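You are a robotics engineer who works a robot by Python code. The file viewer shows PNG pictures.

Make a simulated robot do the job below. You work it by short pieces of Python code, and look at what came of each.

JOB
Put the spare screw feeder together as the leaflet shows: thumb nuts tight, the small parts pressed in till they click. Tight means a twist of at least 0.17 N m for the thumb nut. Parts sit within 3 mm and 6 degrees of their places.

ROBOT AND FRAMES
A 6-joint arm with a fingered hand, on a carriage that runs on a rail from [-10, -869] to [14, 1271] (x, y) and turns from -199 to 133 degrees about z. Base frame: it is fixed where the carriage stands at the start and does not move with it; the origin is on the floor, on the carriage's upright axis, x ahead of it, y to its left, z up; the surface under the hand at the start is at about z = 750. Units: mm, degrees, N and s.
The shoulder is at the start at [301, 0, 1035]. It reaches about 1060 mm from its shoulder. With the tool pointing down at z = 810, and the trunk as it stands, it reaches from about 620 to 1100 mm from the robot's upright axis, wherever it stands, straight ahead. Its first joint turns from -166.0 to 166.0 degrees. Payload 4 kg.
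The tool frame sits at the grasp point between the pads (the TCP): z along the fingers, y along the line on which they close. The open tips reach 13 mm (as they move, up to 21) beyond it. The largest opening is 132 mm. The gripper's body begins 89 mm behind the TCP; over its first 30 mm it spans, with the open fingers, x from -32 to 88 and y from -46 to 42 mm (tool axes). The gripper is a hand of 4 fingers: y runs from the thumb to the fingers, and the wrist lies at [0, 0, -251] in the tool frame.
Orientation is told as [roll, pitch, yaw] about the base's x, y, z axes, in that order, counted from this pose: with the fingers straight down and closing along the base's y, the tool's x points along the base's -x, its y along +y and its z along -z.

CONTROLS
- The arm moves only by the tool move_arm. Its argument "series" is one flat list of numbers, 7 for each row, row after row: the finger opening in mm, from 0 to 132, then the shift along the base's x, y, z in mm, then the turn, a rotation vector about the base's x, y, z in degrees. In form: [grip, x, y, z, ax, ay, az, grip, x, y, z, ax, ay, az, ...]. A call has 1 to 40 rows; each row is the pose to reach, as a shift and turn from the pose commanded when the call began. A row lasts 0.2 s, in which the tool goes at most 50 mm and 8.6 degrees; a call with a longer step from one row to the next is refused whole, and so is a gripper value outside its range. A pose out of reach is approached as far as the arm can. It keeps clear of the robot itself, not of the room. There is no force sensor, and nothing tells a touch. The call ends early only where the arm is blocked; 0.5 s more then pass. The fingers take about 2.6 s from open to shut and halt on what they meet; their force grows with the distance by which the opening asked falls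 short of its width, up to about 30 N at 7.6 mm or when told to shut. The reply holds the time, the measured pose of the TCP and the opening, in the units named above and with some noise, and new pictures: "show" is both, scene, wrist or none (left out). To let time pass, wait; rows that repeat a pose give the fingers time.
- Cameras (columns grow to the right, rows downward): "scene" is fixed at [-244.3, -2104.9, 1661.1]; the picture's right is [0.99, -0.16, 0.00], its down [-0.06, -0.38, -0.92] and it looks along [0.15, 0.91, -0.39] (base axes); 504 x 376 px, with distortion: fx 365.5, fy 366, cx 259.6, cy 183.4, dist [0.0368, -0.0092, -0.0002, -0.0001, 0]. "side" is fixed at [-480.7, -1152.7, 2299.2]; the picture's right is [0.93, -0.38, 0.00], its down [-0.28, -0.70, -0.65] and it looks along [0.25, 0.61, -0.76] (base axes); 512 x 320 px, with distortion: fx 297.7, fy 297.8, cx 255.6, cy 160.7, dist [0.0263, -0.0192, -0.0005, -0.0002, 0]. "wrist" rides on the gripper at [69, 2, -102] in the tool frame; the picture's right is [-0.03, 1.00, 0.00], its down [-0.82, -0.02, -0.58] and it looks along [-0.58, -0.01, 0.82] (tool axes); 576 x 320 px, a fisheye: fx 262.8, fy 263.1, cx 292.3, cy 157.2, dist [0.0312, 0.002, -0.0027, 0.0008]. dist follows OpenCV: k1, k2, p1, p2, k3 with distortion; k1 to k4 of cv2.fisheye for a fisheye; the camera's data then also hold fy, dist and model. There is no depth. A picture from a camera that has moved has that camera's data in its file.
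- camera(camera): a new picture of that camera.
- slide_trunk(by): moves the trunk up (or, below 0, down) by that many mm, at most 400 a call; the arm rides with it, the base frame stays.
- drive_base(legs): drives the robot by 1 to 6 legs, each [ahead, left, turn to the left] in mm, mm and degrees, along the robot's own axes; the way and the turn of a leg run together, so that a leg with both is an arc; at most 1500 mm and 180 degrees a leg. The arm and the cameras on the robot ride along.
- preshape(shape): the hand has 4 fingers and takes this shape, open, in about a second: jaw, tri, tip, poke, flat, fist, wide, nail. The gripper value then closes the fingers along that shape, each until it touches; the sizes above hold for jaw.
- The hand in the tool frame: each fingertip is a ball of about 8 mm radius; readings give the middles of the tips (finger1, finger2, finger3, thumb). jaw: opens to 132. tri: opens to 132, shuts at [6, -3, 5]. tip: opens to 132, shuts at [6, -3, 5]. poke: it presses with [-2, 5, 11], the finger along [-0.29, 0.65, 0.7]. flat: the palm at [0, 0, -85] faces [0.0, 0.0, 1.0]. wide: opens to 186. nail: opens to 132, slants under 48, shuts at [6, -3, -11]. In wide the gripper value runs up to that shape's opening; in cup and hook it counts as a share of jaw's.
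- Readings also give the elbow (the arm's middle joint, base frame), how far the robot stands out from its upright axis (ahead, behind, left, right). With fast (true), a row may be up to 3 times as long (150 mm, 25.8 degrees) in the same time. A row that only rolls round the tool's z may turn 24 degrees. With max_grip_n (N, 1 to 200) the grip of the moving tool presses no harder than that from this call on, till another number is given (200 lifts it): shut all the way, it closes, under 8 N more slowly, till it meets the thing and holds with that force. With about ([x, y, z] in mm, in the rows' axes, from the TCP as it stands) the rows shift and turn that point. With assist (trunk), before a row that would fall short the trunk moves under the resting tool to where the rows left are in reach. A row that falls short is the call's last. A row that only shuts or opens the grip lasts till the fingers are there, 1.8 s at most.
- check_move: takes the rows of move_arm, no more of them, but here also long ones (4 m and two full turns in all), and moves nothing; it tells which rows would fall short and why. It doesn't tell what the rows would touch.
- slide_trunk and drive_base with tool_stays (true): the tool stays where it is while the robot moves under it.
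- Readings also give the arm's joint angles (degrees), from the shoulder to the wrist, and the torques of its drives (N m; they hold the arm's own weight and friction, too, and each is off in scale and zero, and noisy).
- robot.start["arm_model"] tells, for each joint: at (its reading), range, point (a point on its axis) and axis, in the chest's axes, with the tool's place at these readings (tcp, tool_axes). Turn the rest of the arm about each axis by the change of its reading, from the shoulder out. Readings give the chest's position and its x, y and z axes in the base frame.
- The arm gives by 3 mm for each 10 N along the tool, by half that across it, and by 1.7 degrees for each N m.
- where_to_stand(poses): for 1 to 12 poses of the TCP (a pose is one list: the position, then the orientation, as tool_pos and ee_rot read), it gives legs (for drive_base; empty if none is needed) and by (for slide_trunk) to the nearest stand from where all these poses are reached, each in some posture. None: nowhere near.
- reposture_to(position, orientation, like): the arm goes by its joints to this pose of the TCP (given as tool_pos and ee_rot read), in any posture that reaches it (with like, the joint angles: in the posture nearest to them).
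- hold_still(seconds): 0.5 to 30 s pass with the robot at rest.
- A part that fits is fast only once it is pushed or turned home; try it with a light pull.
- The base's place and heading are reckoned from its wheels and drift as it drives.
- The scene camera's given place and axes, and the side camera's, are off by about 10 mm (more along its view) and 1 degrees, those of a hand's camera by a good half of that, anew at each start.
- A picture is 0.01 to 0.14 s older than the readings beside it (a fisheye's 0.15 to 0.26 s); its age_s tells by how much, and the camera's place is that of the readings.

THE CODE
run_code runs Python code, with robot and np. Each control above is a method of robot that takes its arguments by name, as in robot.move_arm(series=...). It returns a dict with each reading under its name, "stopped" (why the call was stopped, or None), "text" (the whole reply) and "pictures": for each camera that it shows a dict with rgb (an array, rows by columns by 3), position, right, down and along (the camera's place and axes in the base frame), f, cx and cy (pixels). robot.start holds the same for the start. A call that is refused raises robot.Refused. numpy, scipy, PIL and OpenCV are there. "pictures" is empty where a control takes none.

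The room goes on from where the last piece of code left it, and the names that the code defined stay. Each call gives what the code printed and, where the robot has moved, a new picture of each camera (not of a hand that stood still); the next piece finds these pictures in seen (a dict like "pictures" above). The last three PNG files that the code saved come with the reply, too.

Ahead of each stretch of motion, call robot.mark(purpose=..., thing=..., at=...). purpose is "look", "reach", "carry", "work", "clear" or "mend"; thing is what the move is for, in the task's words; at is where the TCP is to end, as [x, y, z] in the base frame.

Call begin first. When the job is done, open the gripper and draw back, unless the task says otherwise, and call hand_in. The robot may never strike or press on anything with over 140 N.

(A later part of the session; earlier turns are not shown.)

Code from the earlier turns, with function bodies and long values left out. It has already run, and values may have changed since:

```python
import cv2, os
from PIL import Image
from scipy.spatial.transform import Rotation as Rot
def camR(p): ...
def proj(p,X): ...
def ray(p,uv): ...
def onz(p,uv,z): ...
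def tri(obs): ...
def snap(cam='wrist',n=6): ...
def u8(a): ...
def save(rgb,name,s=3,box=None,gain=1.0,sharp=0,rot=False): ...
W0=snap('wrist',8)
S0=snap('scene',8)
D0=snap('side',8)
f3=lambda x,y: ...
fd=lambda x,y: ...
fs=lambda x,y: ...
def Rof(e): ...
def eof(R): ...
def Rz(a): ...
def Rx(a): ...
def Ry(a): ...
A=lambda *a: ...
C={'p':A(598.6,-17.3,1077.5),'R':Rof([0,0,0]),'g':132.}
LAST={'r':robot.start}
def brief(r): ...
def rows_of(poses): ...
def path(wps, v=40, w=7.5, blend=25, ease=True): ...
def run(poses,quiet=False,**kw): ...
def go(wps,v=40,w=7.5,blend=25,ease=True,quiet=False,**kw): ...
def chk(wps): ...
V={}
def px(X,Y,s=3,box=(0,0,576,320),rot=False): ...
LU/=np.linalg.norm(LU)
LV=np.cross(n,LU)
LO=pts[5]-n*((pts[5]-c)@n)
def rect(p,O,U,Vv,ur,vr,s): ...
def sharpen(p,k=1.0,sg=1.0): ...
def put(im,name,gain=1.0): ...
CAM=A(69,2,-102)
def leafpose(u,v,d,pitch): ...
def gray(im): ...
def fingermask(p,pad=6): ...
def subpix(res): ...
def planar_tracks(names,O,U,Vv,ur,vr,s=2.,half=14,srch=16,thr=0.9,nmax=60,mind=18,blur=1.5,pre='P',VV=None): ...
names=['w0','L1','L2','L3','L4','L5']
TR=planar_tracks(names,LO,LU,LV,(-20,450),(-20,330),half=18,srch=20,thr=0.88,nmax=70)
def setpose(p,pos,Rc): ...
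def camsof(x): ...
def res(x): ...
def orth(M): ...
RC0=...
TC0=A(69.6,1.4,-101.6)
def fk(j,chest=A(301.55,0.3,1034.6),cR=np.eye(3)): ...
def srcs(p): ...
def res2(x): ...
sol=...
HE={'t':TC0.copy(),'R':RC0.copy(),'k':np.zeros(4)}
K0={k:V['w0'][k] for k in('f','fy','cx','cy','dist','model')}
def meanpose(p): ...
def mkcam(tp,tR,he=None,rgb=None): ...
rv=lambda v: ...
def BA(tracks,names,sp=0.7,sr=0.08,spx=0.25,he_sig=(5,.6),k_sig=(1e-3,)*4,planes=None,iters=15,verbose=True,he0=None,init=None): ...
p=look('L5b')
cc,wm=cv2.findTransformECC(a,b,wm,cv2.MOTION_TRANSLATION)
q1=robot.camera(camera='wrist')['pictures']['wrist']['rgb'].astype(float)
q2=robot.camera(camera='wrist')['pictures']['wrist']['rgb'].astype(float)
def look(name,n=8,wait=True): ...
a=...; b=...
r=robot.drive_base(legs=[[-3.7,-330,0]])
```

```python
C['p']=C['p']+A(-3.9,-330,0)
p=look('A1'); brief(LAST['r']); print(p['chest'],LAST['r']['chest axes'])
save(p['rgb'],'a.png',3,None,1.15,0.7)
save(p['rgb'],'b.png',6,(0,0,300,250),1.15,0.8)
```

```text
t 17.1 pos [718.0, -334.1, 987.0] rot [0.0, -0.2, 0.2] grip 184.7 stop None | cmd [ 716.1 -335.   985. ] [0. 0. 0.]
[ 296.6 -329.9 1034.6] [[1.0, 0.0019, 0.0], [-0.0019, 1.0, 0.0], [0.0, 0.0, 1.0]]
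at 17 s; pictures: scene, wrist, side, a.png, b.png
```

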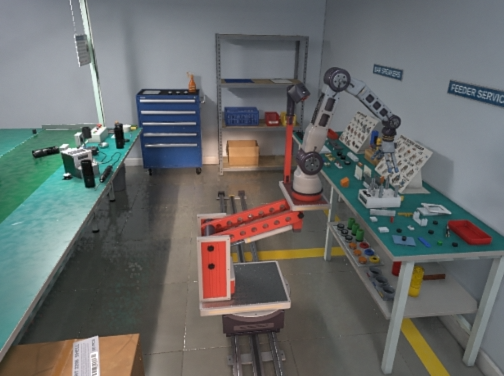

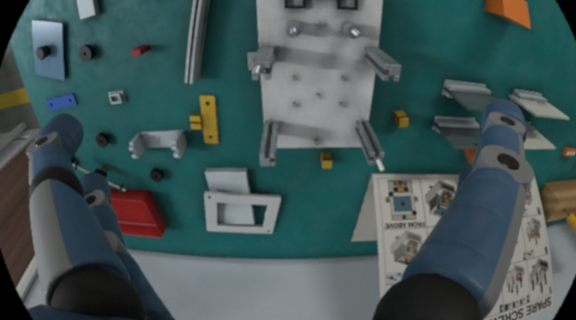

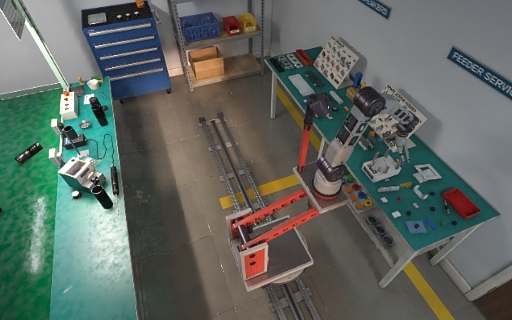

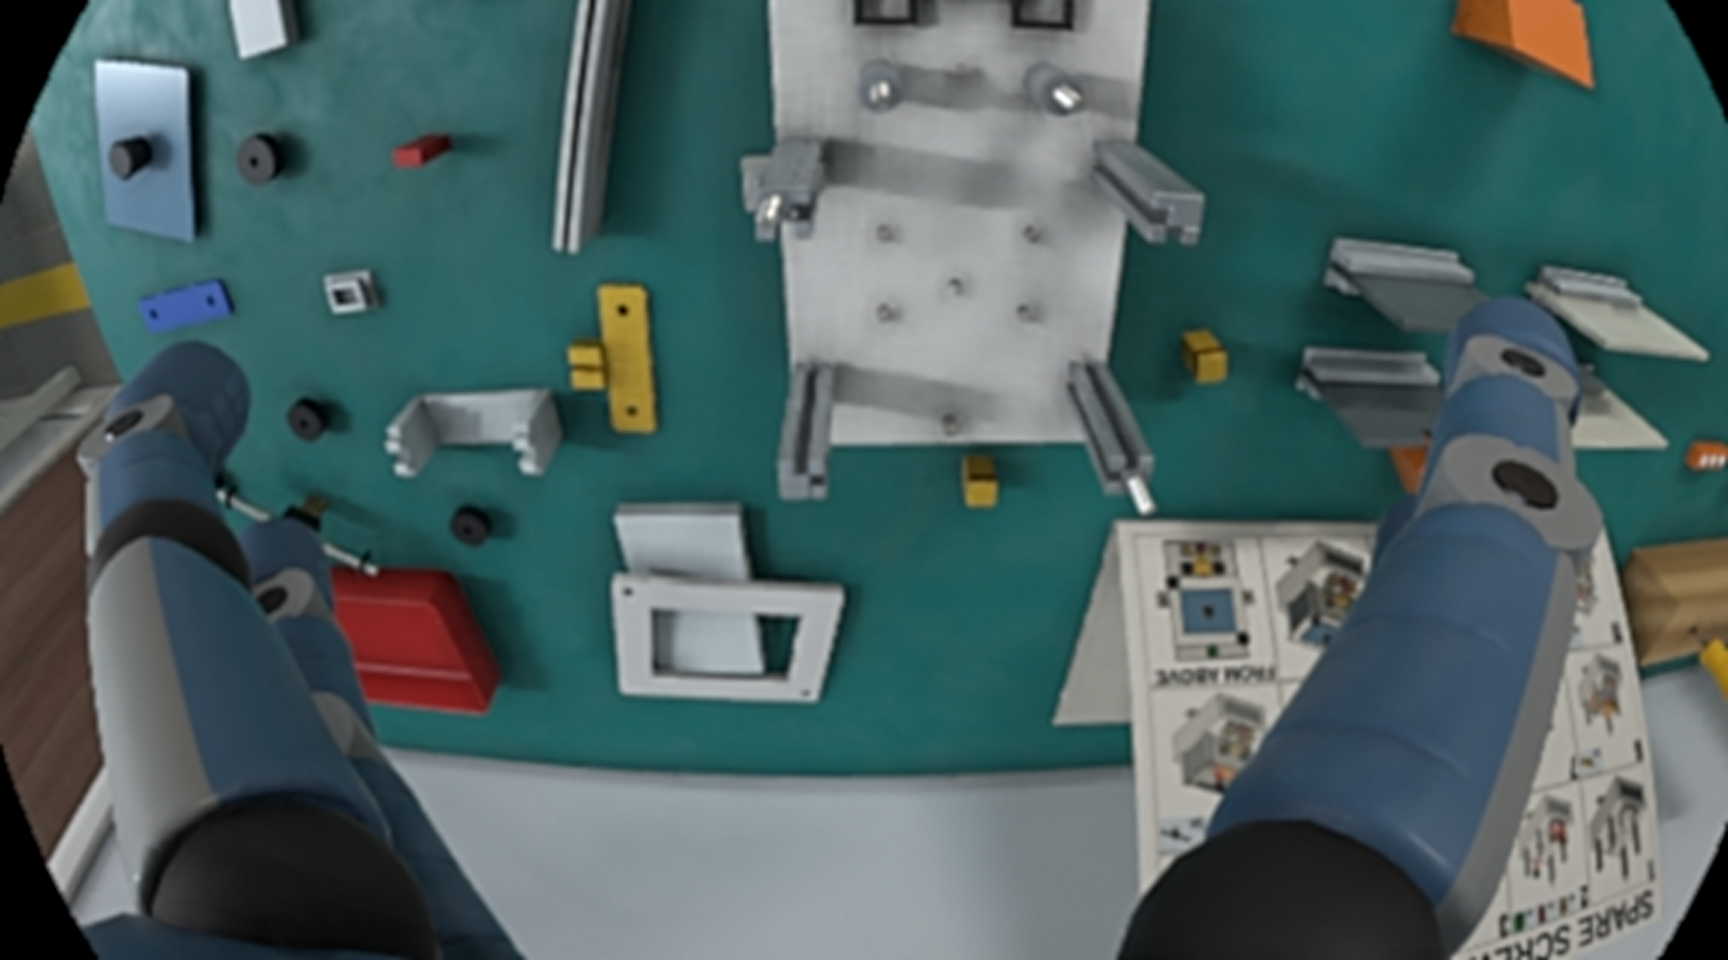

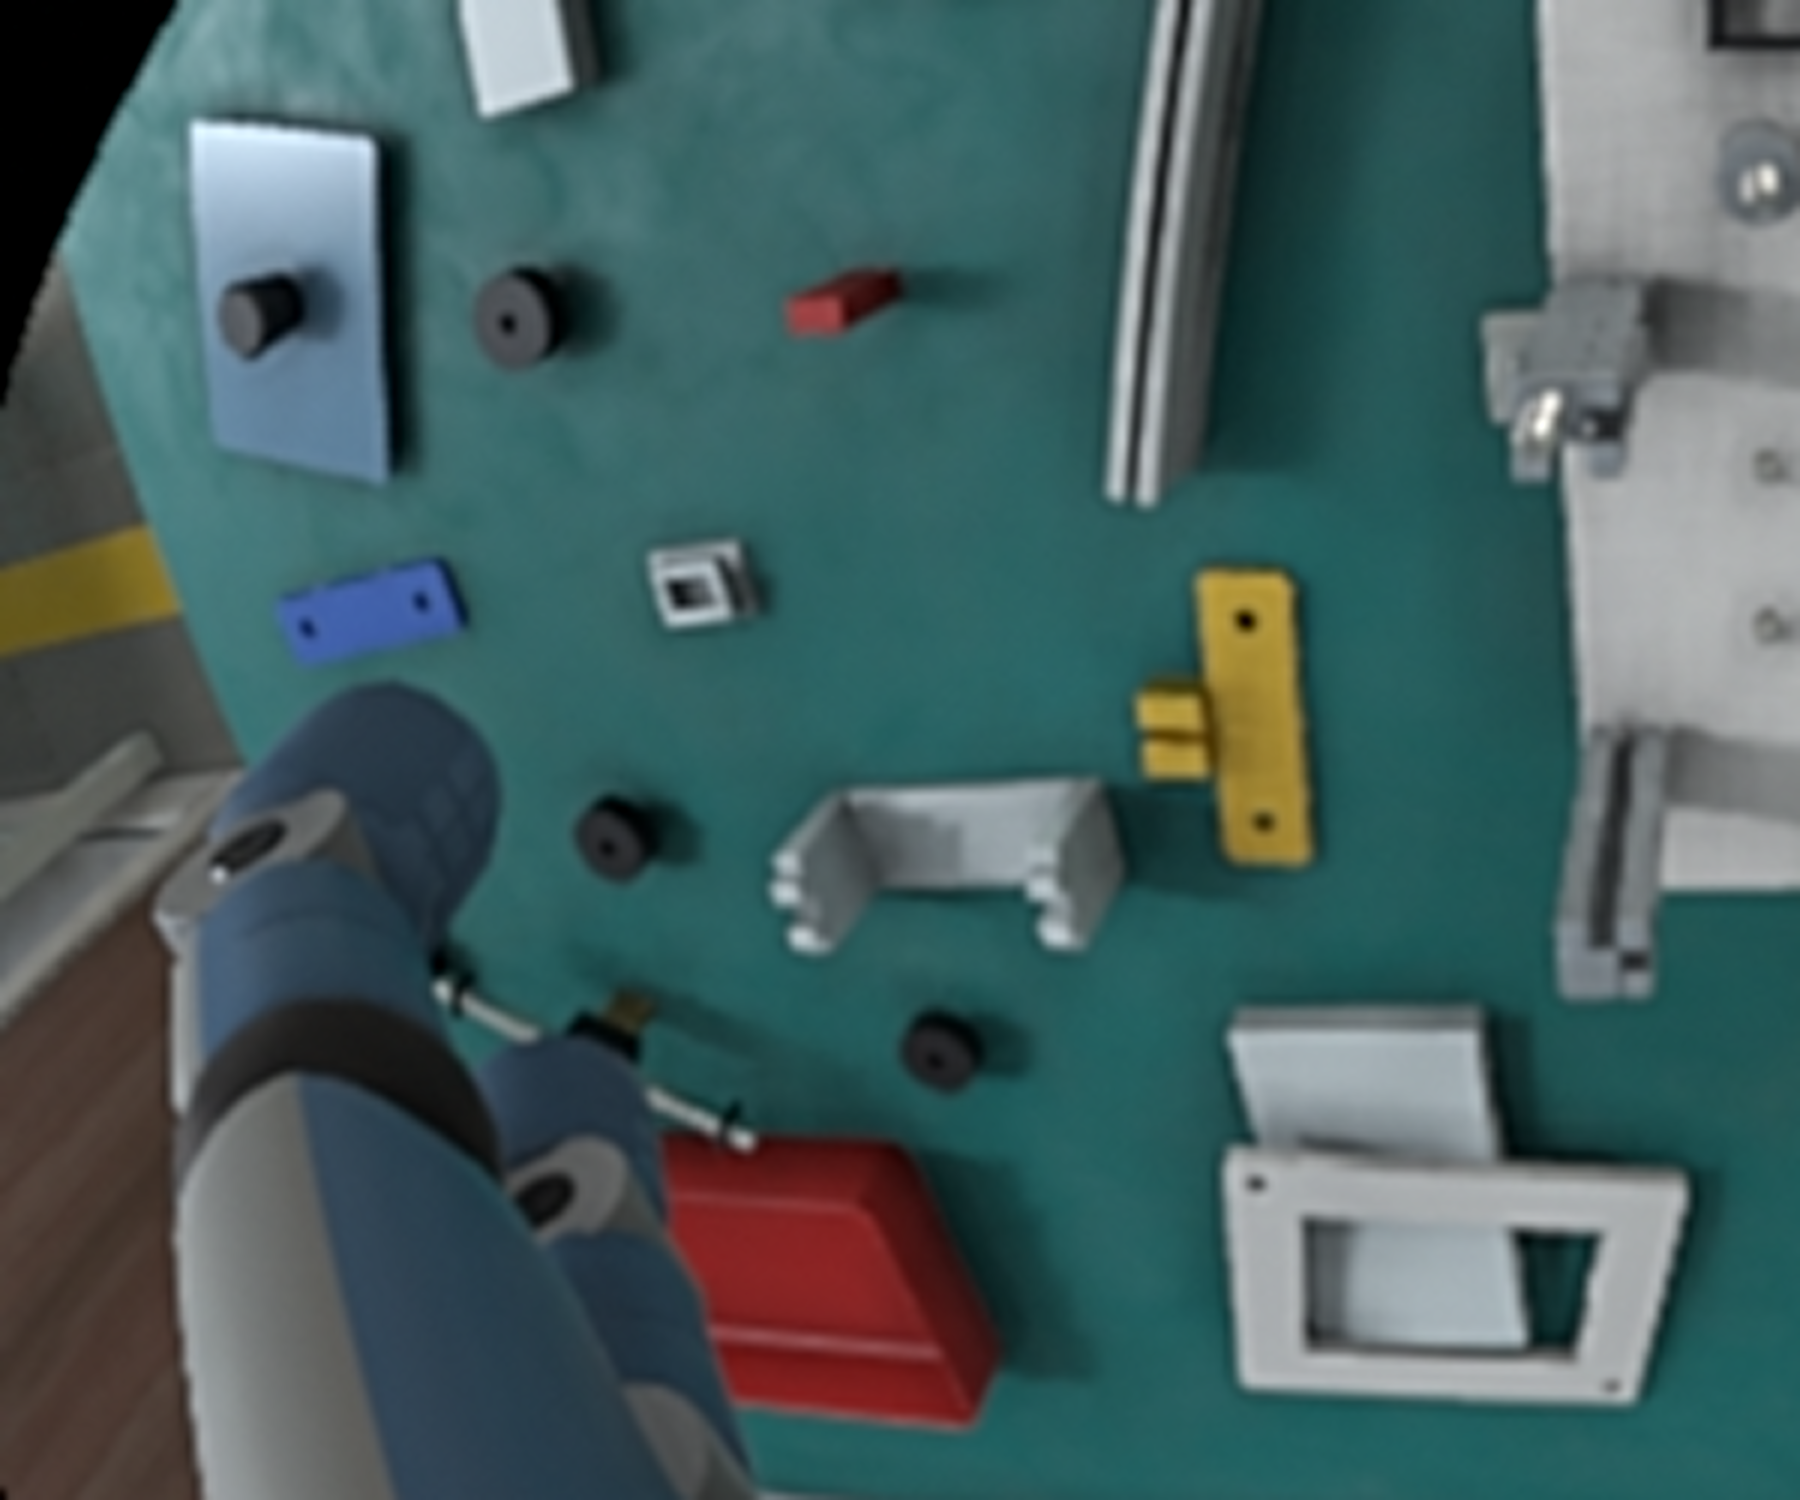

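```python
def srcs(p):
    Rt=orth(camR(p).T@RC0)
    ch=A(301.55,0.3,1034.6) if 'chest' not in p or p['chest'][1]>-100 else CH
    return {'cmd':(p['cp'],p['cR']),'meas':(p['tp'],p['tR']),'cam':(p['position']-Rt@TC0,Rt),'fk':fk(p['j'],ch,Rz(-0.0))}
CH=A(297.2,-329.7,1034.8)
a1=V['A1']
for nm,a,b in [('yellow1 top',(637,470),(1210,367)),('yellow2 top',(521,556),(982,492)),('base rear-left top corner',(533,528),(1107,441)),('green?',None,None),('nut1',(110,346),(259,159)),('red top',(176,356),(408,154)),('post FL top',(418,432),(1176,218))]:
    if a: print(nm,tri([(W0,f3(*a)),(a1,f3(*b))]))
for nm,b in [('ear',(757,180)),('yellow guide hole',(622,310)),('guide hole2',(631,410)),('shim h1',(153,314)),('shim h2',(210,300)),('rail end',(600,232)),('lid',(150,150))]:
    print(nm,onz(a1,f3(*b),753))
for z in (795,800,805): print(z,onz(a1,np.array([f3(1107,441),f3(790,441),f3(1150,0),f3(770,0),f3(886,0),f3(1043,0)]),z)[:,:2].ravel())
```

```text
yellow1 top (array([ 814.44, -180.01,  771.09]), [array([0. , 0.5]), array([-0.1, -0.7])])
yellow2 top (array([ 885.63, -286.85,  773.4 ]), [array([-0.1, -0.2]), array([0.1, 0.2])])
base rear-left top corner (array([ 825.68, -241.83,  816.79]), [array([0. , 0.6]), array([-0.1, -0.9])])
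nut1 (array([ 686.25, -637.89,  761.2 ]), [array([0.2, 0.1]), array([-0.3, -0.3])])
red top (array([ 697.81, -537.94,  775.63]), [array([0.1, 0.1]), array([-0.2, -0.2])])
post FL top (array([ 711.53, -251.21,  878.61]), [array([-0.1, -0.3]), array([0.1, 0.6])])
ear [ 731.83 -387.78  753.  ]
yellow guide hole [ 789.95 -458.19  753.  ]
guide hole2 [ 845.12 -463.87  753.  ]
shim h1 [ 760.46 -773.79  753.  ]
shim h2 [ 758.53 -716.49  753.  ]
rail end [ 750.58 -462.16  753.  ]
lid [ 665.69 -726.52  753.  ]
795 [ 841.34 -234.08  838.77 -377.26  652.47 -237.36  654.62 -371.8   656.35 -331.53  655.39 -276.59]
800 [ 838.04 -235.79  835.52 -376.52  652.4  -239.01  654.51 -371.16  656.21 -331.57  655.27 -277.57]
805 [ 834.74 -237.5   832.26 -375.78  652.33 -240.66  654.41 -370.51  656.08 -331.61  655.16 -278.55]
at 17 s; pictures: none, as the robot has not moved
```

```python
D=Rof([0,0,0])
chk([((640,-305,835),D,None),((640,-305,900),D,None),((635,-35,790),D,None),((830,-780,770),D,None),((640,-305,835),Rof([0,0,90]),None),((640,-305,835),Rof([0,0,-90]),None)])
R=Rof([0,18,0]); cam=A(622,-305,992); p=cam-R@CAM; print(p)
chk([(p,R,None)])
robot.mark(purpose='look',thing='sockets of the feeder base',at=list(p))
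r=go([(p,R,None)])
p=look('A2'); brief(LAST['r'])
save(p['rgb'],'a.png',5,(130,0,470,300),1.1,0.7)
```

```text
every row is in reach
fingertips at the last pose, as now bent (base frame): [[744.0, -286.0, 849.0], [744.0, -322.0, 849.0], [538.0, -323.0, 849.0], [541.0, -287.0, 850.0]]
[ 656.1  -307.    873.67]
every row is in reach
fingertips at the last pose, as now bent (base frame): [[644.0, -204.0, 893.0], [678.0, -204.0, 882.0], [679.0, -410.0, 882.0], [645.0, -407.0, 894.0]]
t 18.8 pos [658.4, -307.9, 875.2] rot [-0.1, 17.8, 0.0] grip 184.7 stop None | cmd [ 656.1 -307.   873.7] [ 0. 18.  0.]
t 19.3 pos [658.1, -307.8, 875.2] rot [0.0, 17.8, 0.1] grip 184.7 stop None | cmd [ 656.1 -307.   873.7] [ 0. 18.  0.]
at 19 s; pictures: scene, wrist, side, a.png
```

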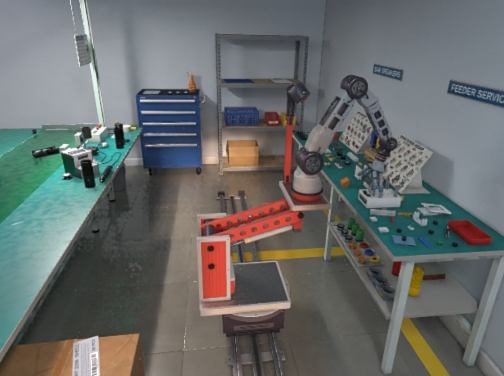

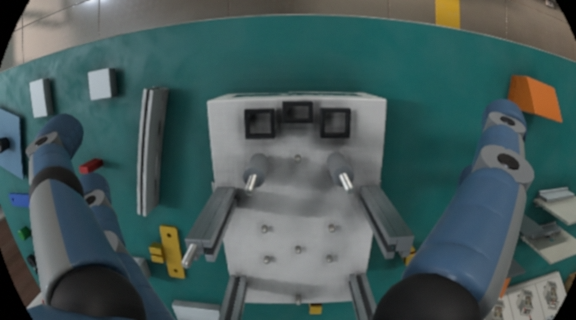

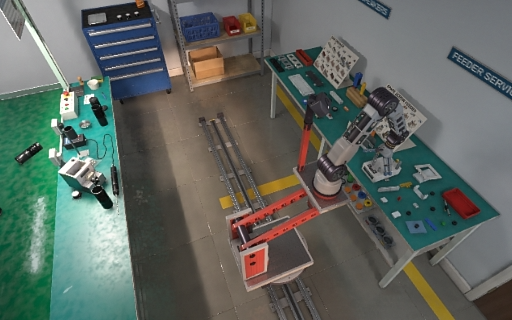

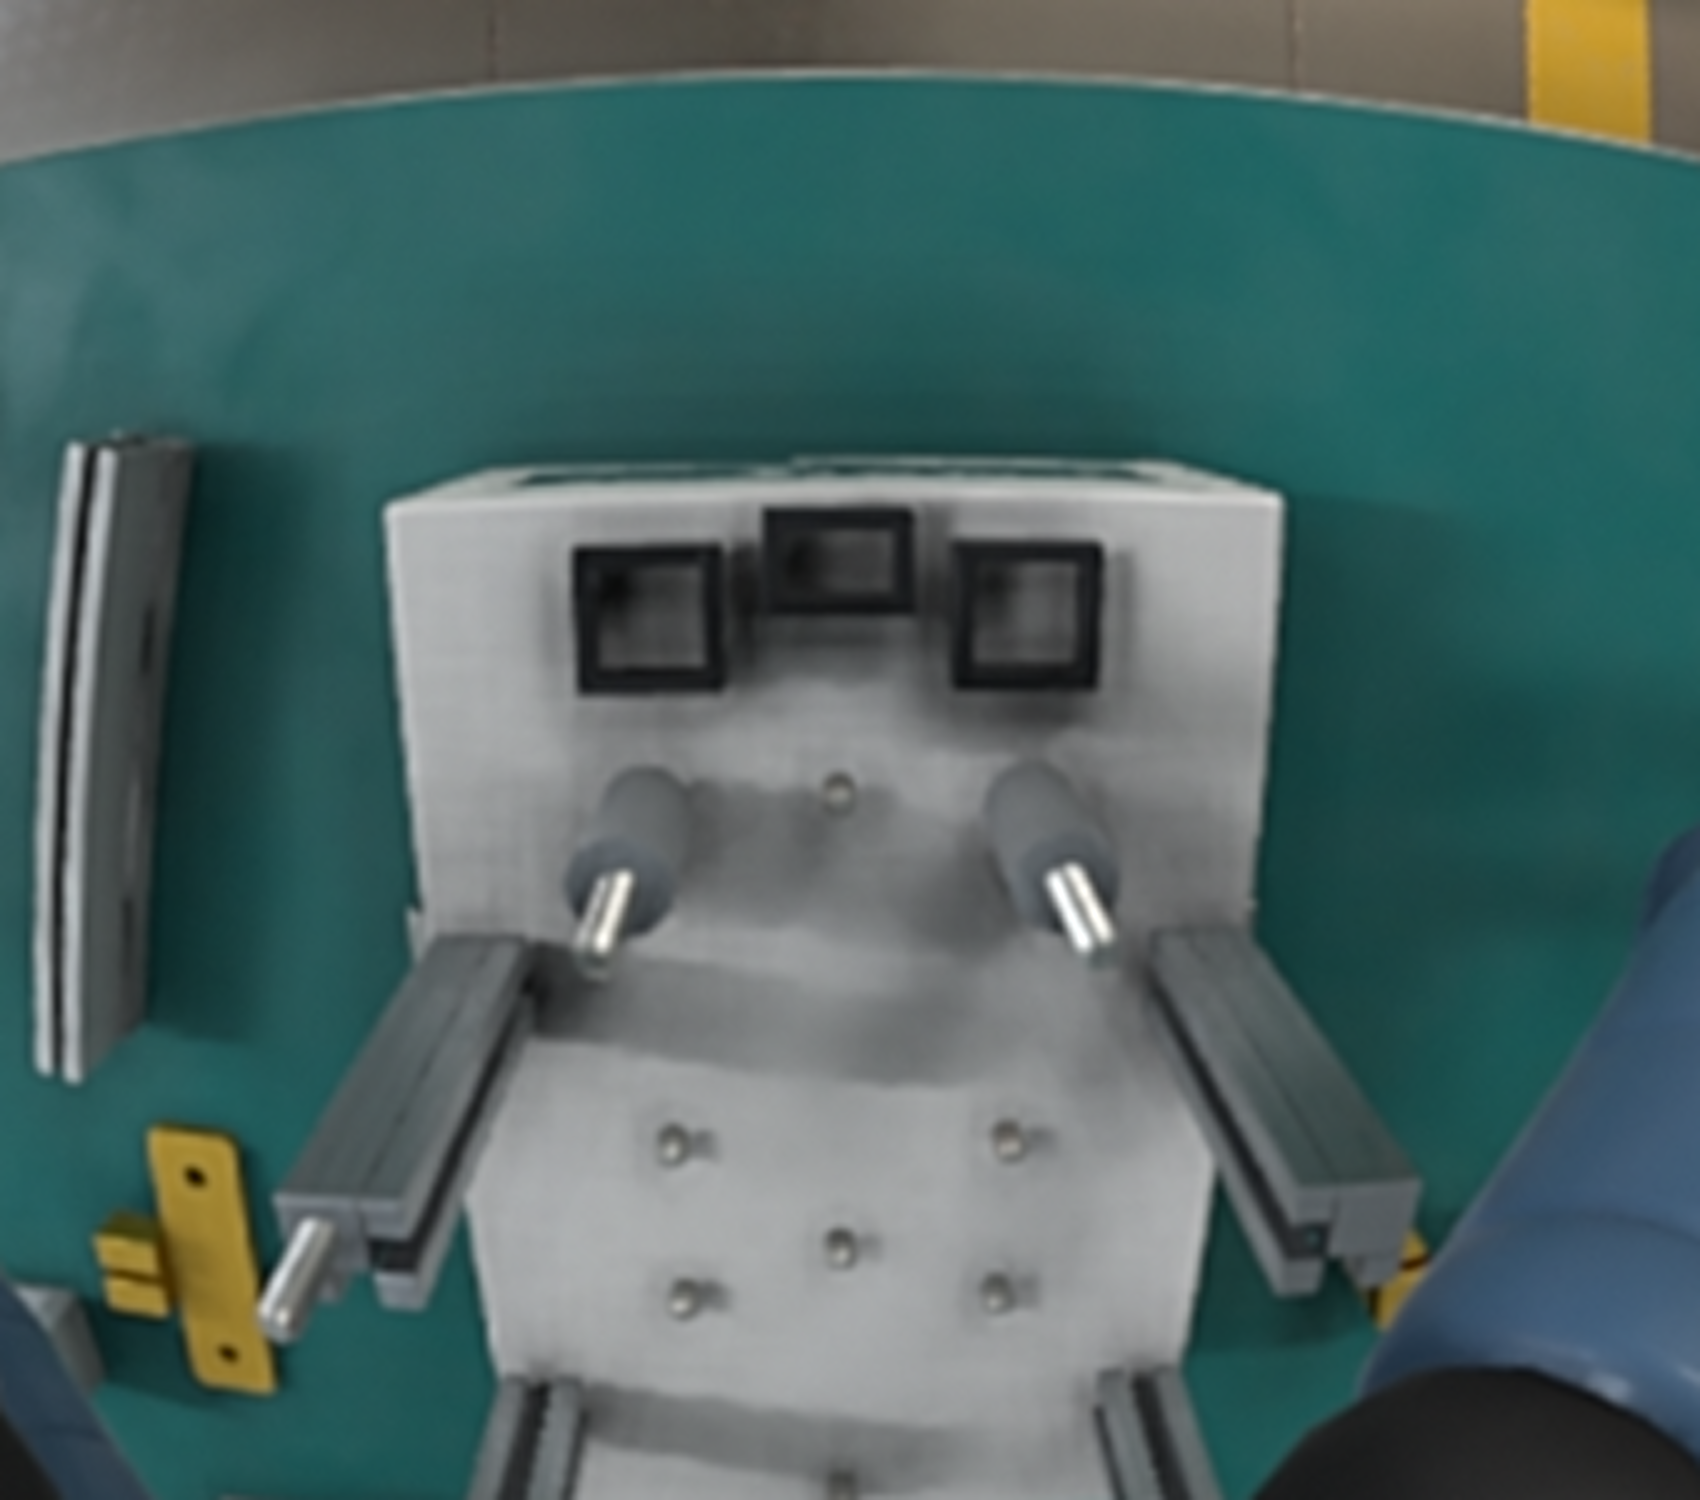

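```python
R=Rof([0,0,-90])
robot.mark(purpose='reach',thing='first yellow part',at=[775,-168,885])
r=go([((665,-280,935),Rof([0,12,-15]),None),((740,-185,935),Rof([0,0,-75]),None),((775,-168,885),R,None)])
p=look('A3'); brief(LAST['r']); print(LAST['r']['text'])
save(p['rgb'],'a.png',5,(130,0,470,300),1.1,0.7)
```

```text
t 22.8 pos [775.6, -169.0, 886.6] rot [0.1, 0.0, -89.9] grip 184.7 stop None | cmd [ 775. -168.  885.] [  0.   0. -90.]
t 23.3 pos [775.7, -169.3, 887.0] rot [0.2, 0.0, -89.8] grip 184.7 stop None | cmd [ 775. -168.  885.] [  0.   0. -90.]
t: 23.3
tool_pos: [775.7, -169.3, 887.0]
ee_rot: [0.2, 0.0, -89.8]
grip_width: 184.7
shape: wide
fingertips: [[18.6, 102.7, -13.2], [-18.1, 103.3, -12.8], [-17.5, -103.5, -12.9], [17.7, -100.0, -14.0]]
joint angles: [-18.4, 26.8, 0.0, 112.0, 0.0, 41.0, 18.5]
joint torques: [0.15, -19.75, 0.14, -3.92, 0.0, 0.09, -0.02]
elbow: [512.0, -258.9, 1393.2]
trunk travel left (down, up): [-350.0, 278.0]
robot x, y, heading: [-1.1, -330.9, 0.0]
stands out: [894.0, 300.0, 1833.0, 770.0]
chest position: [296.6, -330.0, 1034.6]
chest axes: [[1.0, 0.0019, 0.0], [-0.0019, 1.0, 0.0], [0.0, 0.0, 1.0]]
at 23 s; pictures: scene, wrist, side, a.png
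```

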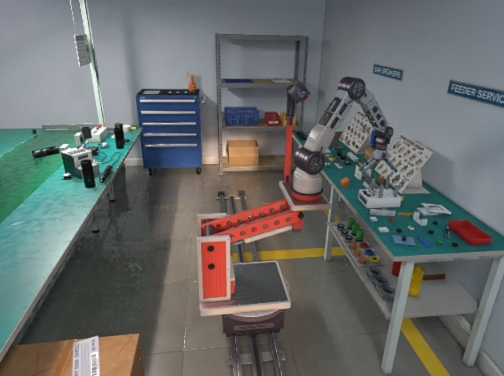

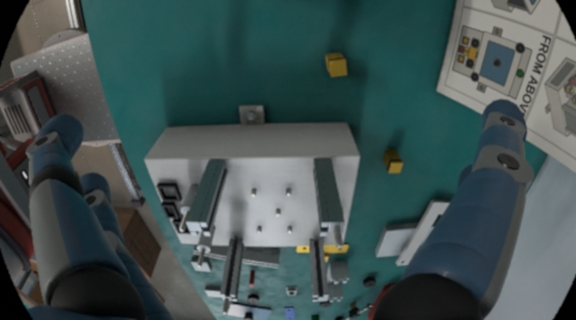

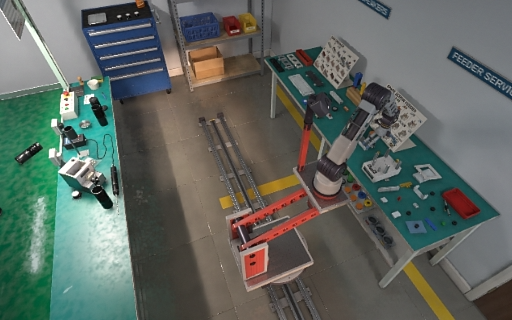

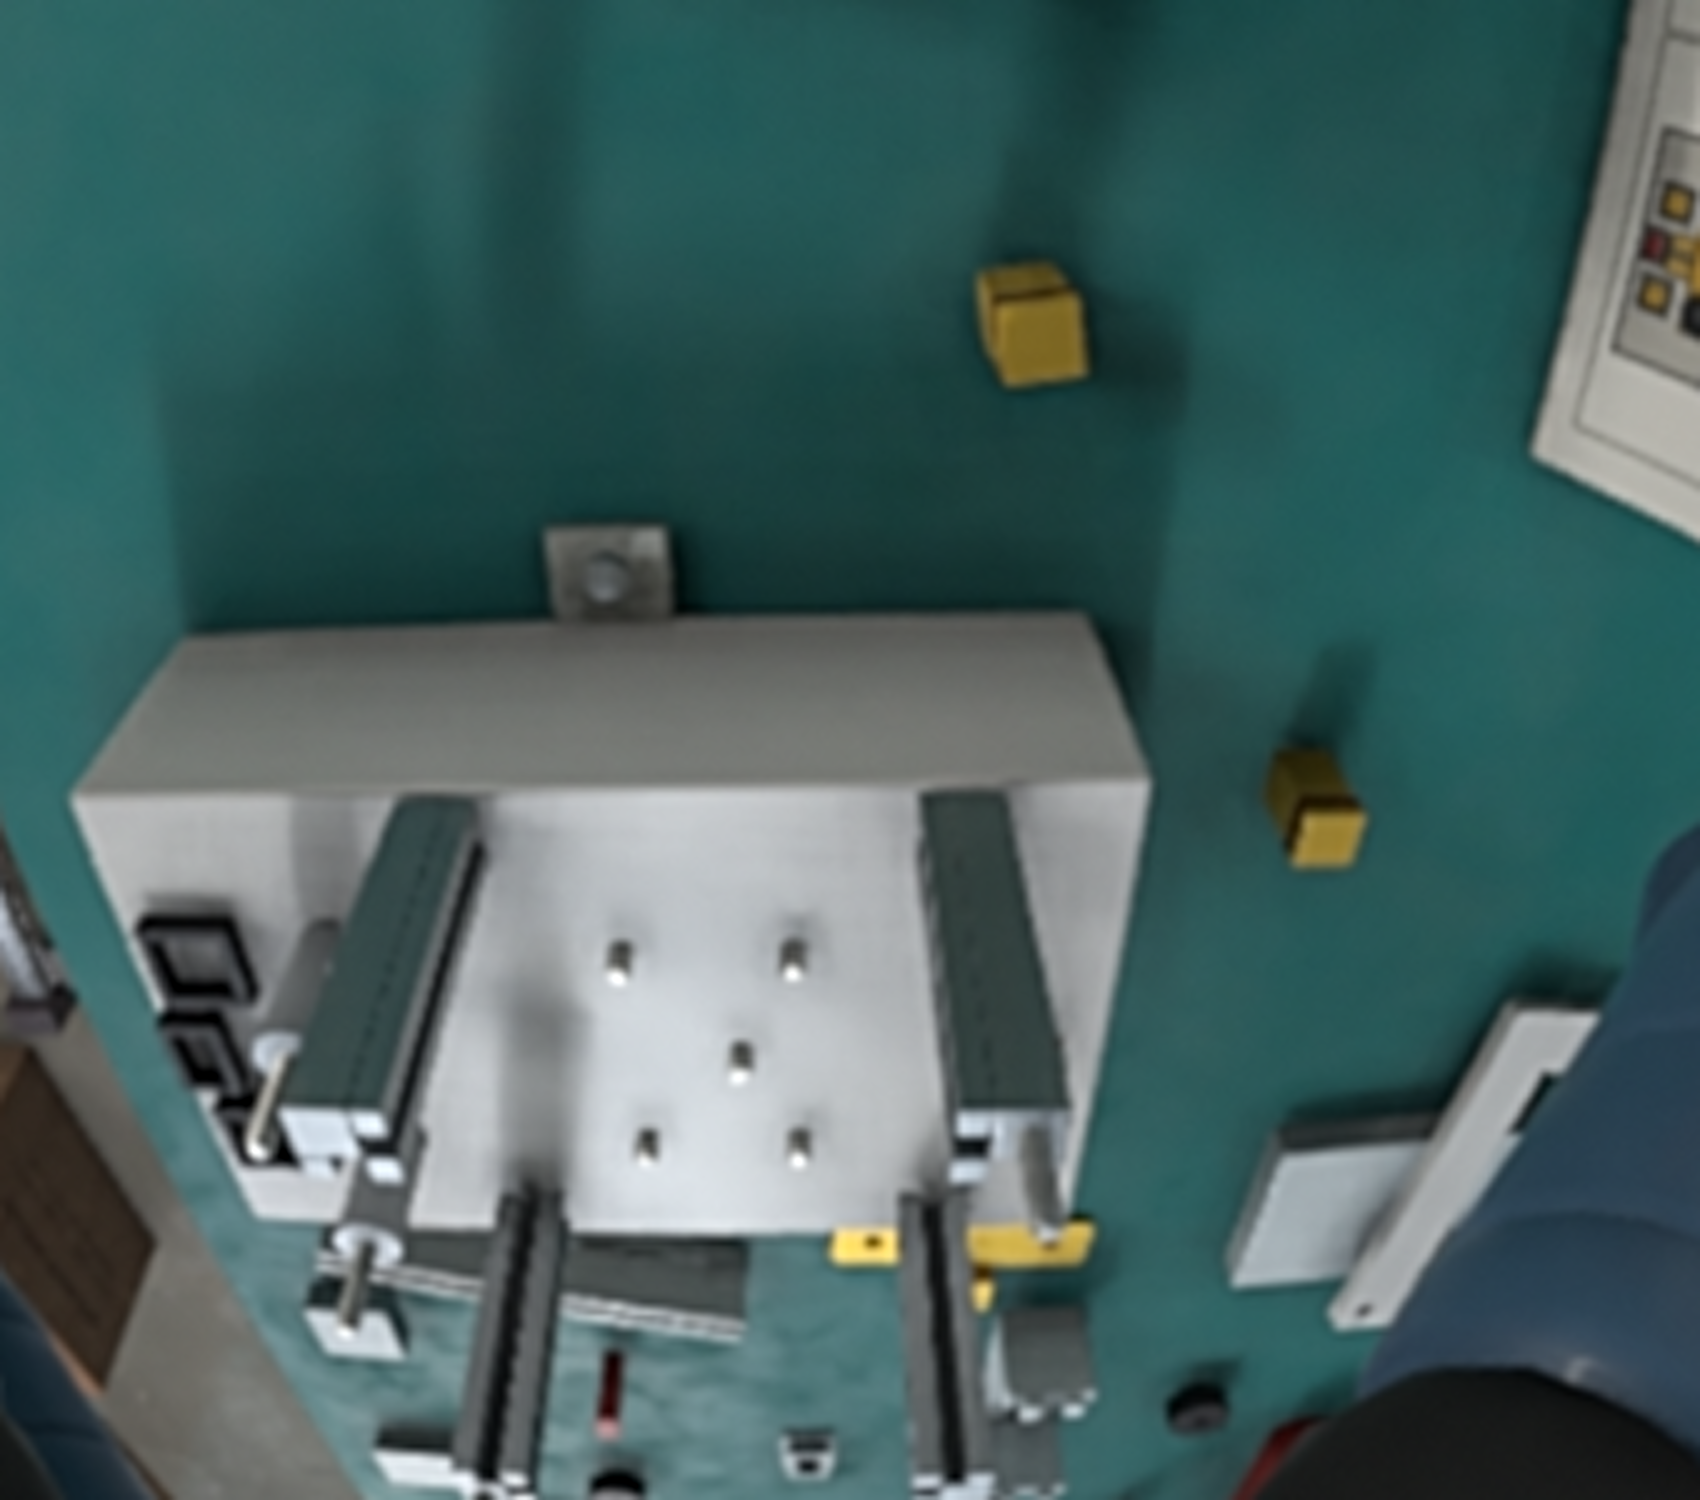

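```python
b5=(130,0,470,300)
def Q(v,X,Y): return (v,px(X,Y,3) if v in('A1','w0') else px(X,Y,5,b5))
M={
'cFR':[Q('A2',387,508),Q('A3',255,1218)],
'cFL':[Q('A2',1282,497),Q('A3',72,796)],
'pin0':[Q('A2',838,792),Q('A1',962,72)],
'pRF':[Q('A2',672,1147),Q('A3',647,1152),Q('A1',884,232)],
'pLF':[Q('A2',1008,1143),Q('A3',620,972),Q('A1',1032,234)],
'pRB':[Q('A2',683,1302),Q('A3',799,1155),Q('A1',887,314)],
'pLB':[Q('A2',995,1297),Q('A3',792,969),Q('A1',1023,313)],
'pM':[Q('A2',840,1252),Q('A3',741,1071),Q('A1',954,288)],
'sR':[Q('A2',596,955),Q('A3',344,1330),Q('A1',878,97)],
'sL':[Q('A2',1096,950),Q('A3',258,1147),Q('A1',1072,100)],
'tR':[Q('A2',280,1322),Q('A1',765,222)],
'tL':[Q('A3',1048,1235),Q('A1',1145,507)],
'postFL':[Q('A2',1421,1181),Q('A3',280,1108),Q('A1',1202,197)],
'gh1':[Q('A2',194,1176),Q('A3',874,1242),Q('A1',622,310)],
'gh2':[Q('A2',229,1354),Q('A1',631,410)],
'y1a':[Q('A3',997,308),Q('A1',1225,353)],
'y1c':[Q('A3',1088,375),Q('A1',1198,383)],
'y2':[Q('A3',1326,838),Q('A1',982,493)],
'leaf':[Q('A3',1532,455),Q('A1',1115,522)],
'fh':[Q('A3',1365,1310),Q('A1',628,592)],
'sockL':[Q('A2',1102,542),Q('A3',138,925)],
}
MT={k:(tri([(V[v],uv) for v,uv in o])[0],o) for k,o in M.items()}
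TL=planar_tracks(['A1','A3'],LO,LU,LV,(250,460),(-20,150),half=18,srch=24,thr=0.85,nmax=30,blur=2.5); print(len(TL))
B=BA({**MT,**TL},['A1','A2','A3'],sp=0.7,sr=0.1,spx=0.4,verbose=2)
for k in M: print(k,B['X'][k],round(B['err'][k],2))
```

```text
6
px med/90% 0.23 0.68 HE t [ 63.99   6.59 -97.88] +- [1.43 1.42 2.29] rot [-0.39 -0.31 -0.44] +- [0.13 0.15 0.38] k [-0. -0. -0. -0.] [0. 0. 0. 0.]
  A1 24 [-0.31  0.01  0.58  0.01  0.07 -0.06] 0.35
  A2 15 [ 0.13  0.02 -0.33  0.02 -0.06 -0.01] 0.2
  A3 24 [ 0.07 -0.2  -0.37 -0.01  0.02  0.08] 0.2
cFR [ 642.59 -362.15  804.18] 0.36
cFL [ 643.32 -233.84  803.4 ] 0.11
pin0 [ 687.06 -298.4   802.68] 0.44
pRF [ 744.99 -326.    808.  ] 0.34
pLF [ 745.33 -271.84  808.69] 0.61
pRB [ 777.31 -326.21  808.78] 1.09
pLB [ 777.55 -272.44  808.38] 0.11
pM [ 766.66 -299.47  808.67] 0.5
sR [ 688.38 -326.7   854.88] 0.69
sL [ 689.04 -270.52  854.24] 1.35
tR [ 714.12 -356.94  889.34] 0.15
tL [ 810.17 -242.15  889.81] 0.9
postFL [ 709.89 -235.53  874.71] 0.7
gh1 [ 798.29 -450.9   746.03] 0.25
gh2 [ 853.   -455.08  748.46] 0.21
y1a [ 814.39 -163.11  767.45] 0.25
y1c [ 830.54 -174.5   768.34] 0.2
y2 [ 894.82 -277.15  767.41] 0.22
leaf [ 934.83 -194.42  744.92] 0.24
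fh [ 960.47 -474.6   769.91] 0.08
sockL [ 649.76 -261.67  807.8 ] 0.31
at 23 s; pictures: none, as the robot has not moved
```

```python
HE=B['he']
robot.mark(purpose='reach',thing='first yellow part',at=[822,-165,835])
r=robot.preshape(shape='tip'); C['g']=132.; print(r['fingertips'],r['grip_width']); LAST['r']=r
p=look('F_tip132',wait=False)
r=go([((815,-163,860),Rof([0,0,-80.3]),40)])
p=look('Y1a'); print(LAST['r']['text'])
save(V['F_tip132']['rgb'],'a.png',3,None,1.2,0.5); save(p['rgb'],'b.png',3,None,1.2,0.5)
```

```text
[[18.4, 75.1, 4.5], [-17.6, 75.4, 5.5], [-17.3, -74.6, 4.7], [18.3, -75.0, 4.9]] 131.4
t 27.0 pos [816.5, -163.8, 863.0] rot [-0.1, 0.1, -80.2] grip 38.1 stop None | cmd [ 815. -163.  860.] [  0.    0.  -80.3]
t: 27.5
tool_pos: [816.4, -163.8, 863.0]
ee_rot: [-0.1, 0.1, -80.2]
grip_width: 40.1
shape: tip
fingertips: [[18.2, 28.0, 5.5], [-17.5, 28.5, 5.1], [-17.4, -28.1, 5.3], [17.8, -28.0, 4.6]]
joint angles: [-17.7, 33.3, 0.0, 105.0, 0.0, 41.9, 8.1]
joint torques: [0.11, -21.81, 0.23, -4.19, -0.02, 0.09, 0.01]
elbow: [550.7, -249.2, 1369.5]
trunk travel left (down, up): [-350.0, 278.0]
robot x, y, heading: [-1.1, -330.9, 0.0]
stands out: [889.0, 300.0, 1833.0, 770.0]
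chest position: [296.6, -330.0, 1034.6]
chest axes: [[1.0, 0.0019, 0.0], [-0.0019, 1.0, 0.0], [0.0, 0.0, 1.0]]
at 27 s; pictures: scene, wrist, side, a.png, b.png
```

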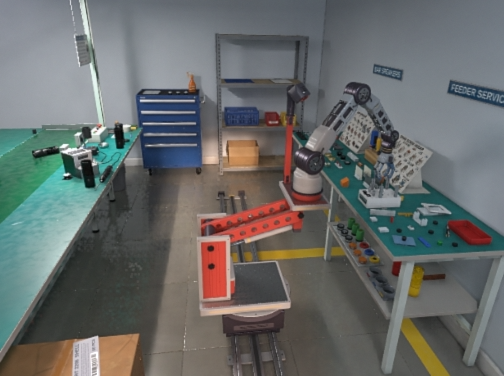

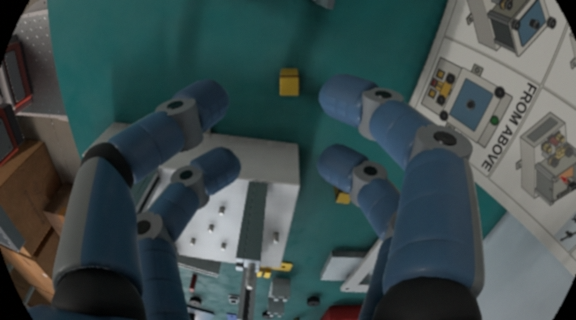

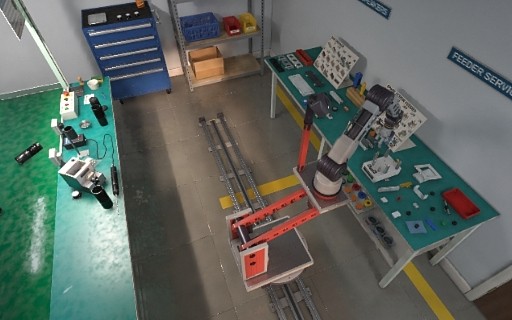

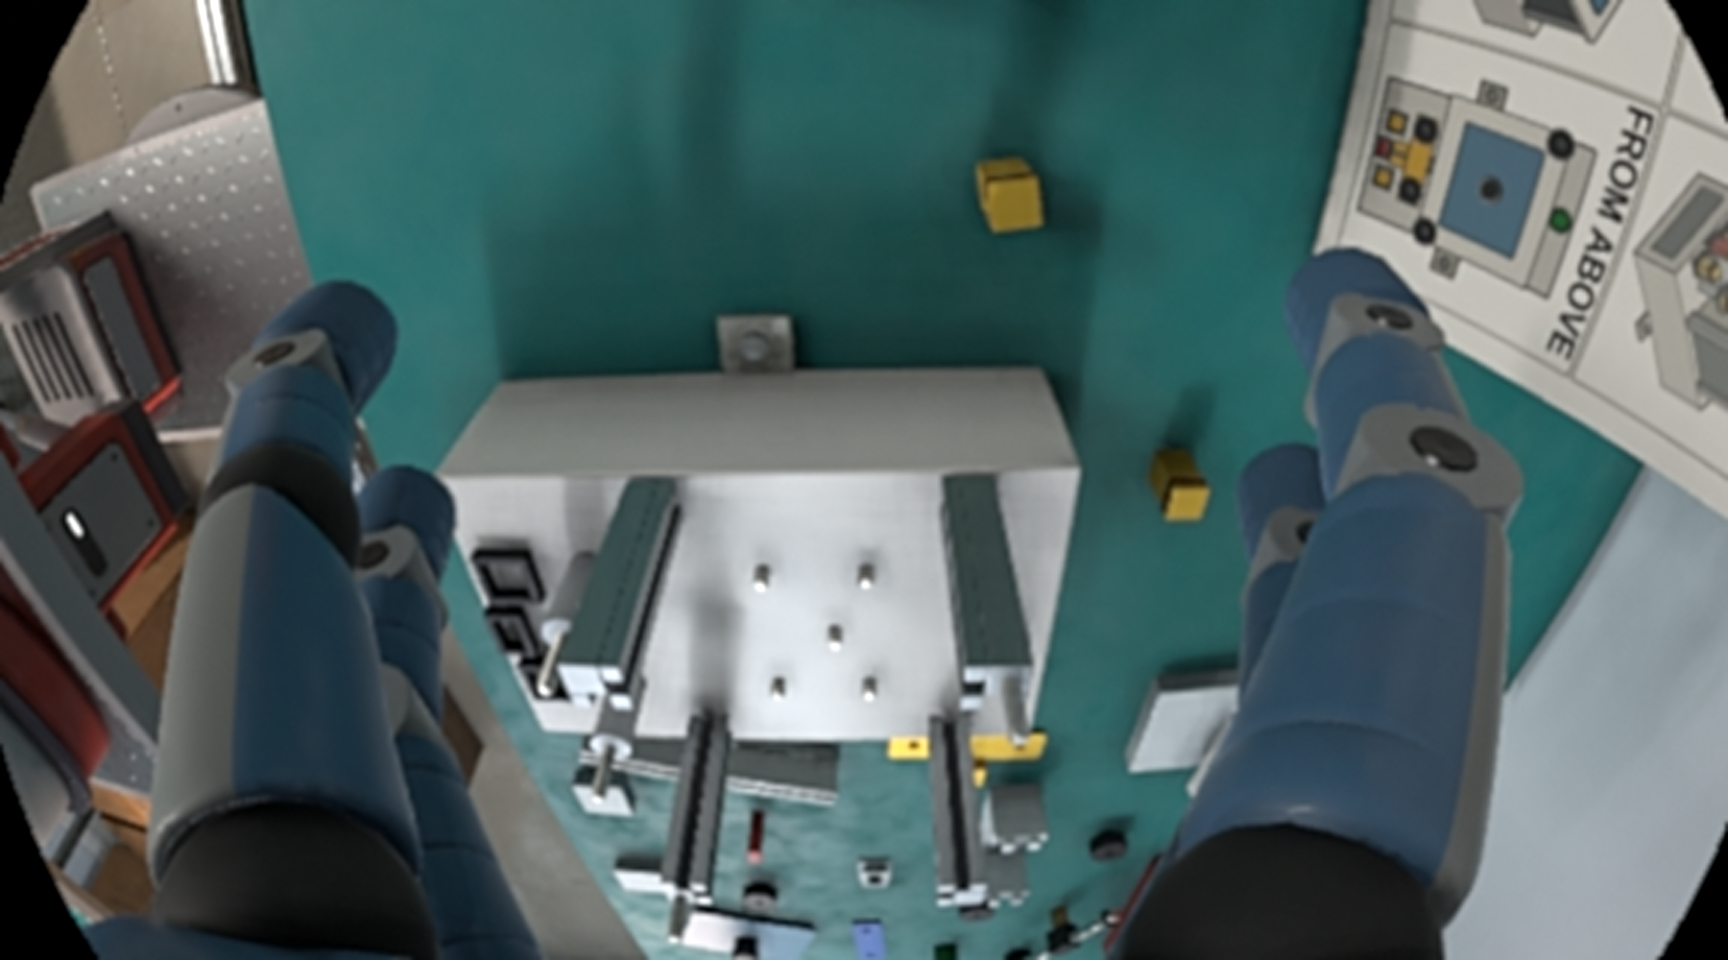

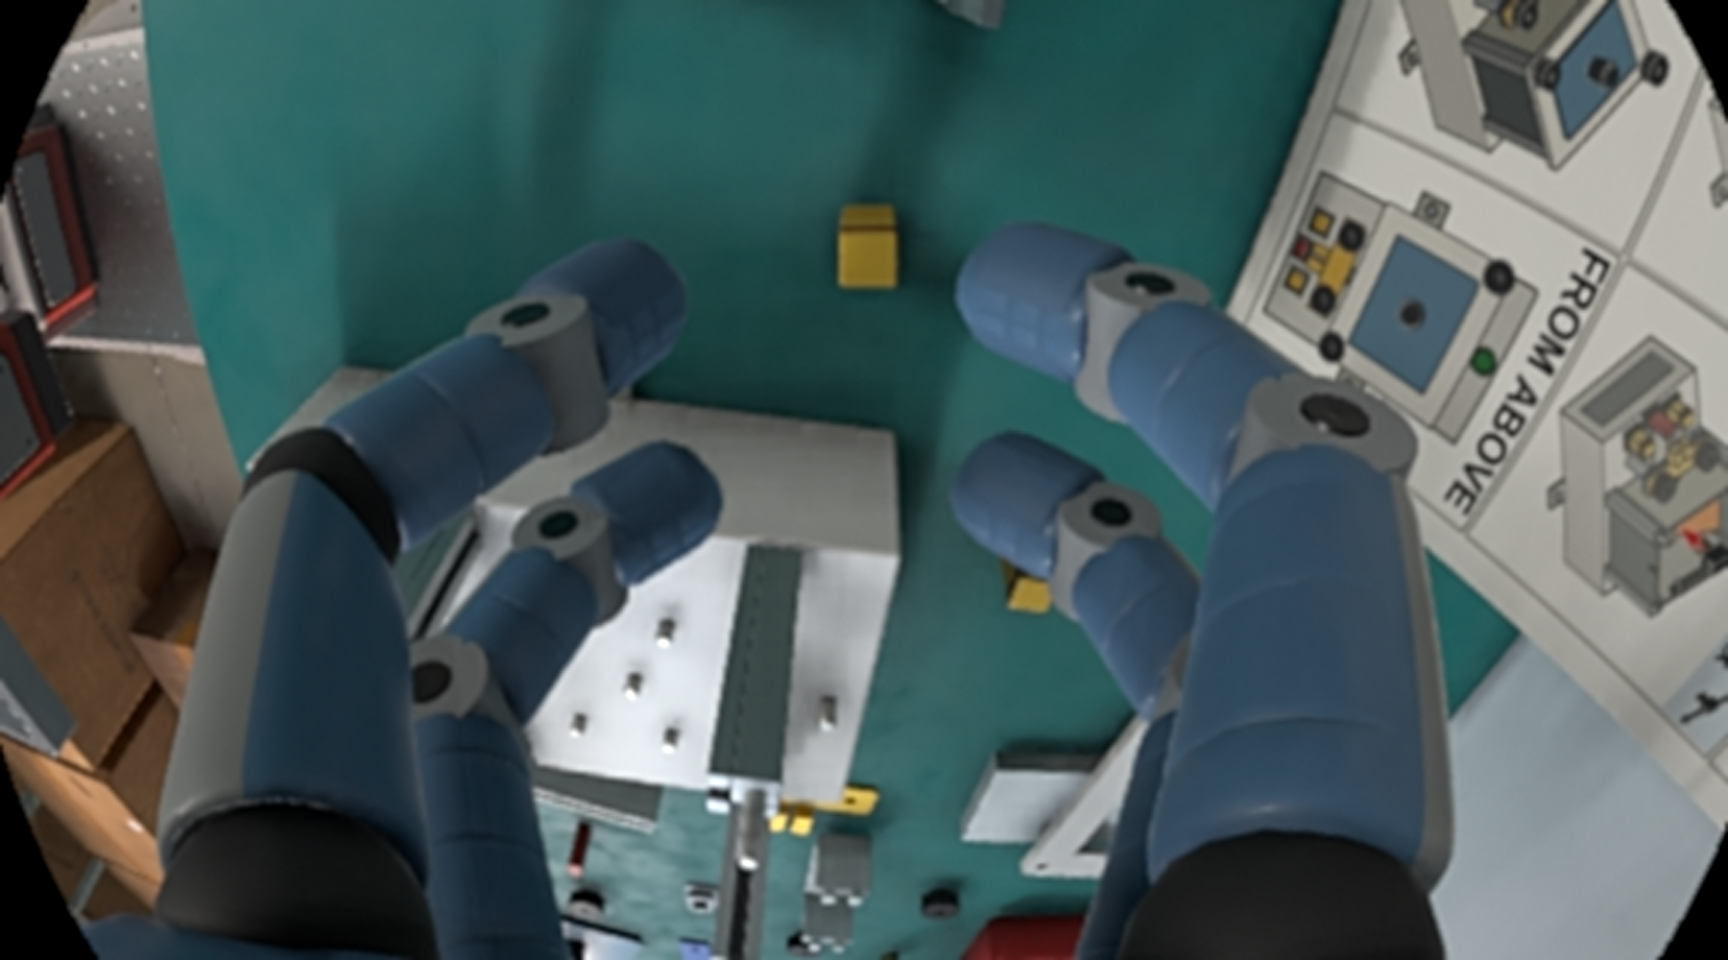

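```python
def toolcam(he=None,rgb=None): return mkcam(np.zeros(3),np.eye(3),he,rgb)
def ballsil(c,X,r,n=60):
    d=X-c['position']; L=np.linalg.norm(d); d=d/L; a=np.cross(d,[0,1,0.01]); a/=np.linalg.norm(a); b=np.cross(d,a)
    t=np.linspace(0,2*np.pi,n); al=np.arcsin(r/L)
    return c['position']+L*(np.cos(al)*d+np.sin(al)*(np.cos(t)[:,None]*a+np.sin(t)[:,None]*b))
def draw(c,curves,name,box=(0,0,576,320),s=3,gain=1.2,sharp=0.6,pts=(),ret=False,col=(255,0,0)):
    x0,y0,x1,y1=box; im=np.asarray(c['rgb'],np.float32); im=im+sharp*(im-cv2.GaussianBlur(im,(0,0),1.2))
    im=u8(cv2.resize(im[y0:y1,x0:x1],None,fx=s,fy=s,interpolation=cv2.INTER_CUBIC)*gain).copy()
    f=lambda uv:(uv-[x0,y0]+.5)*s-.5
    for cu in curves:
        cc=col
        if isinstance(cu,tuple): cu,cc=cu
        cu=np.asarray(cu,float)
        if len(cu)<12: cu=np.concatenate([np.linspace(cu[i],cu[i+1],10) for i in range(len(cu)-1)])
        cv2.polylines(im,[np.round(f(proj(c,cu))*16).astype(np.int32)],False,cc,1,cv2.LINE_AA,4)
    for X in pts:
        cv2.drawMarker(im,tuple(int(v) for v in np.round(f(proj(c,A(X))))),(255,0,255),cv2.MARKER_CROSS,9,1)
    if ret: return im
    Image.fromarray(im).save(name)
c=toolcam(rgb=V['Y1a']['rgb']); tips=[A(x,y,5) for x in(18,-18) for y in(28.1,-28.1)]
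draw(c,[ballsil(c,t,8) for t in tips],'a.png',(130,55,470,245),5,1.4,pts=tips)
c=toolcam(rgb=V['F_tip132']['rgb']); tips=[A(x,y,5) for x in(18,-18) for y in(75,-75)]
draw(c,[ballsil(c,t,8) for t in tips],'b.png',(60,60,530,230),4,1.4,pts=tips)
```

```text
at 27 s; pictures: a.png, b.png
```

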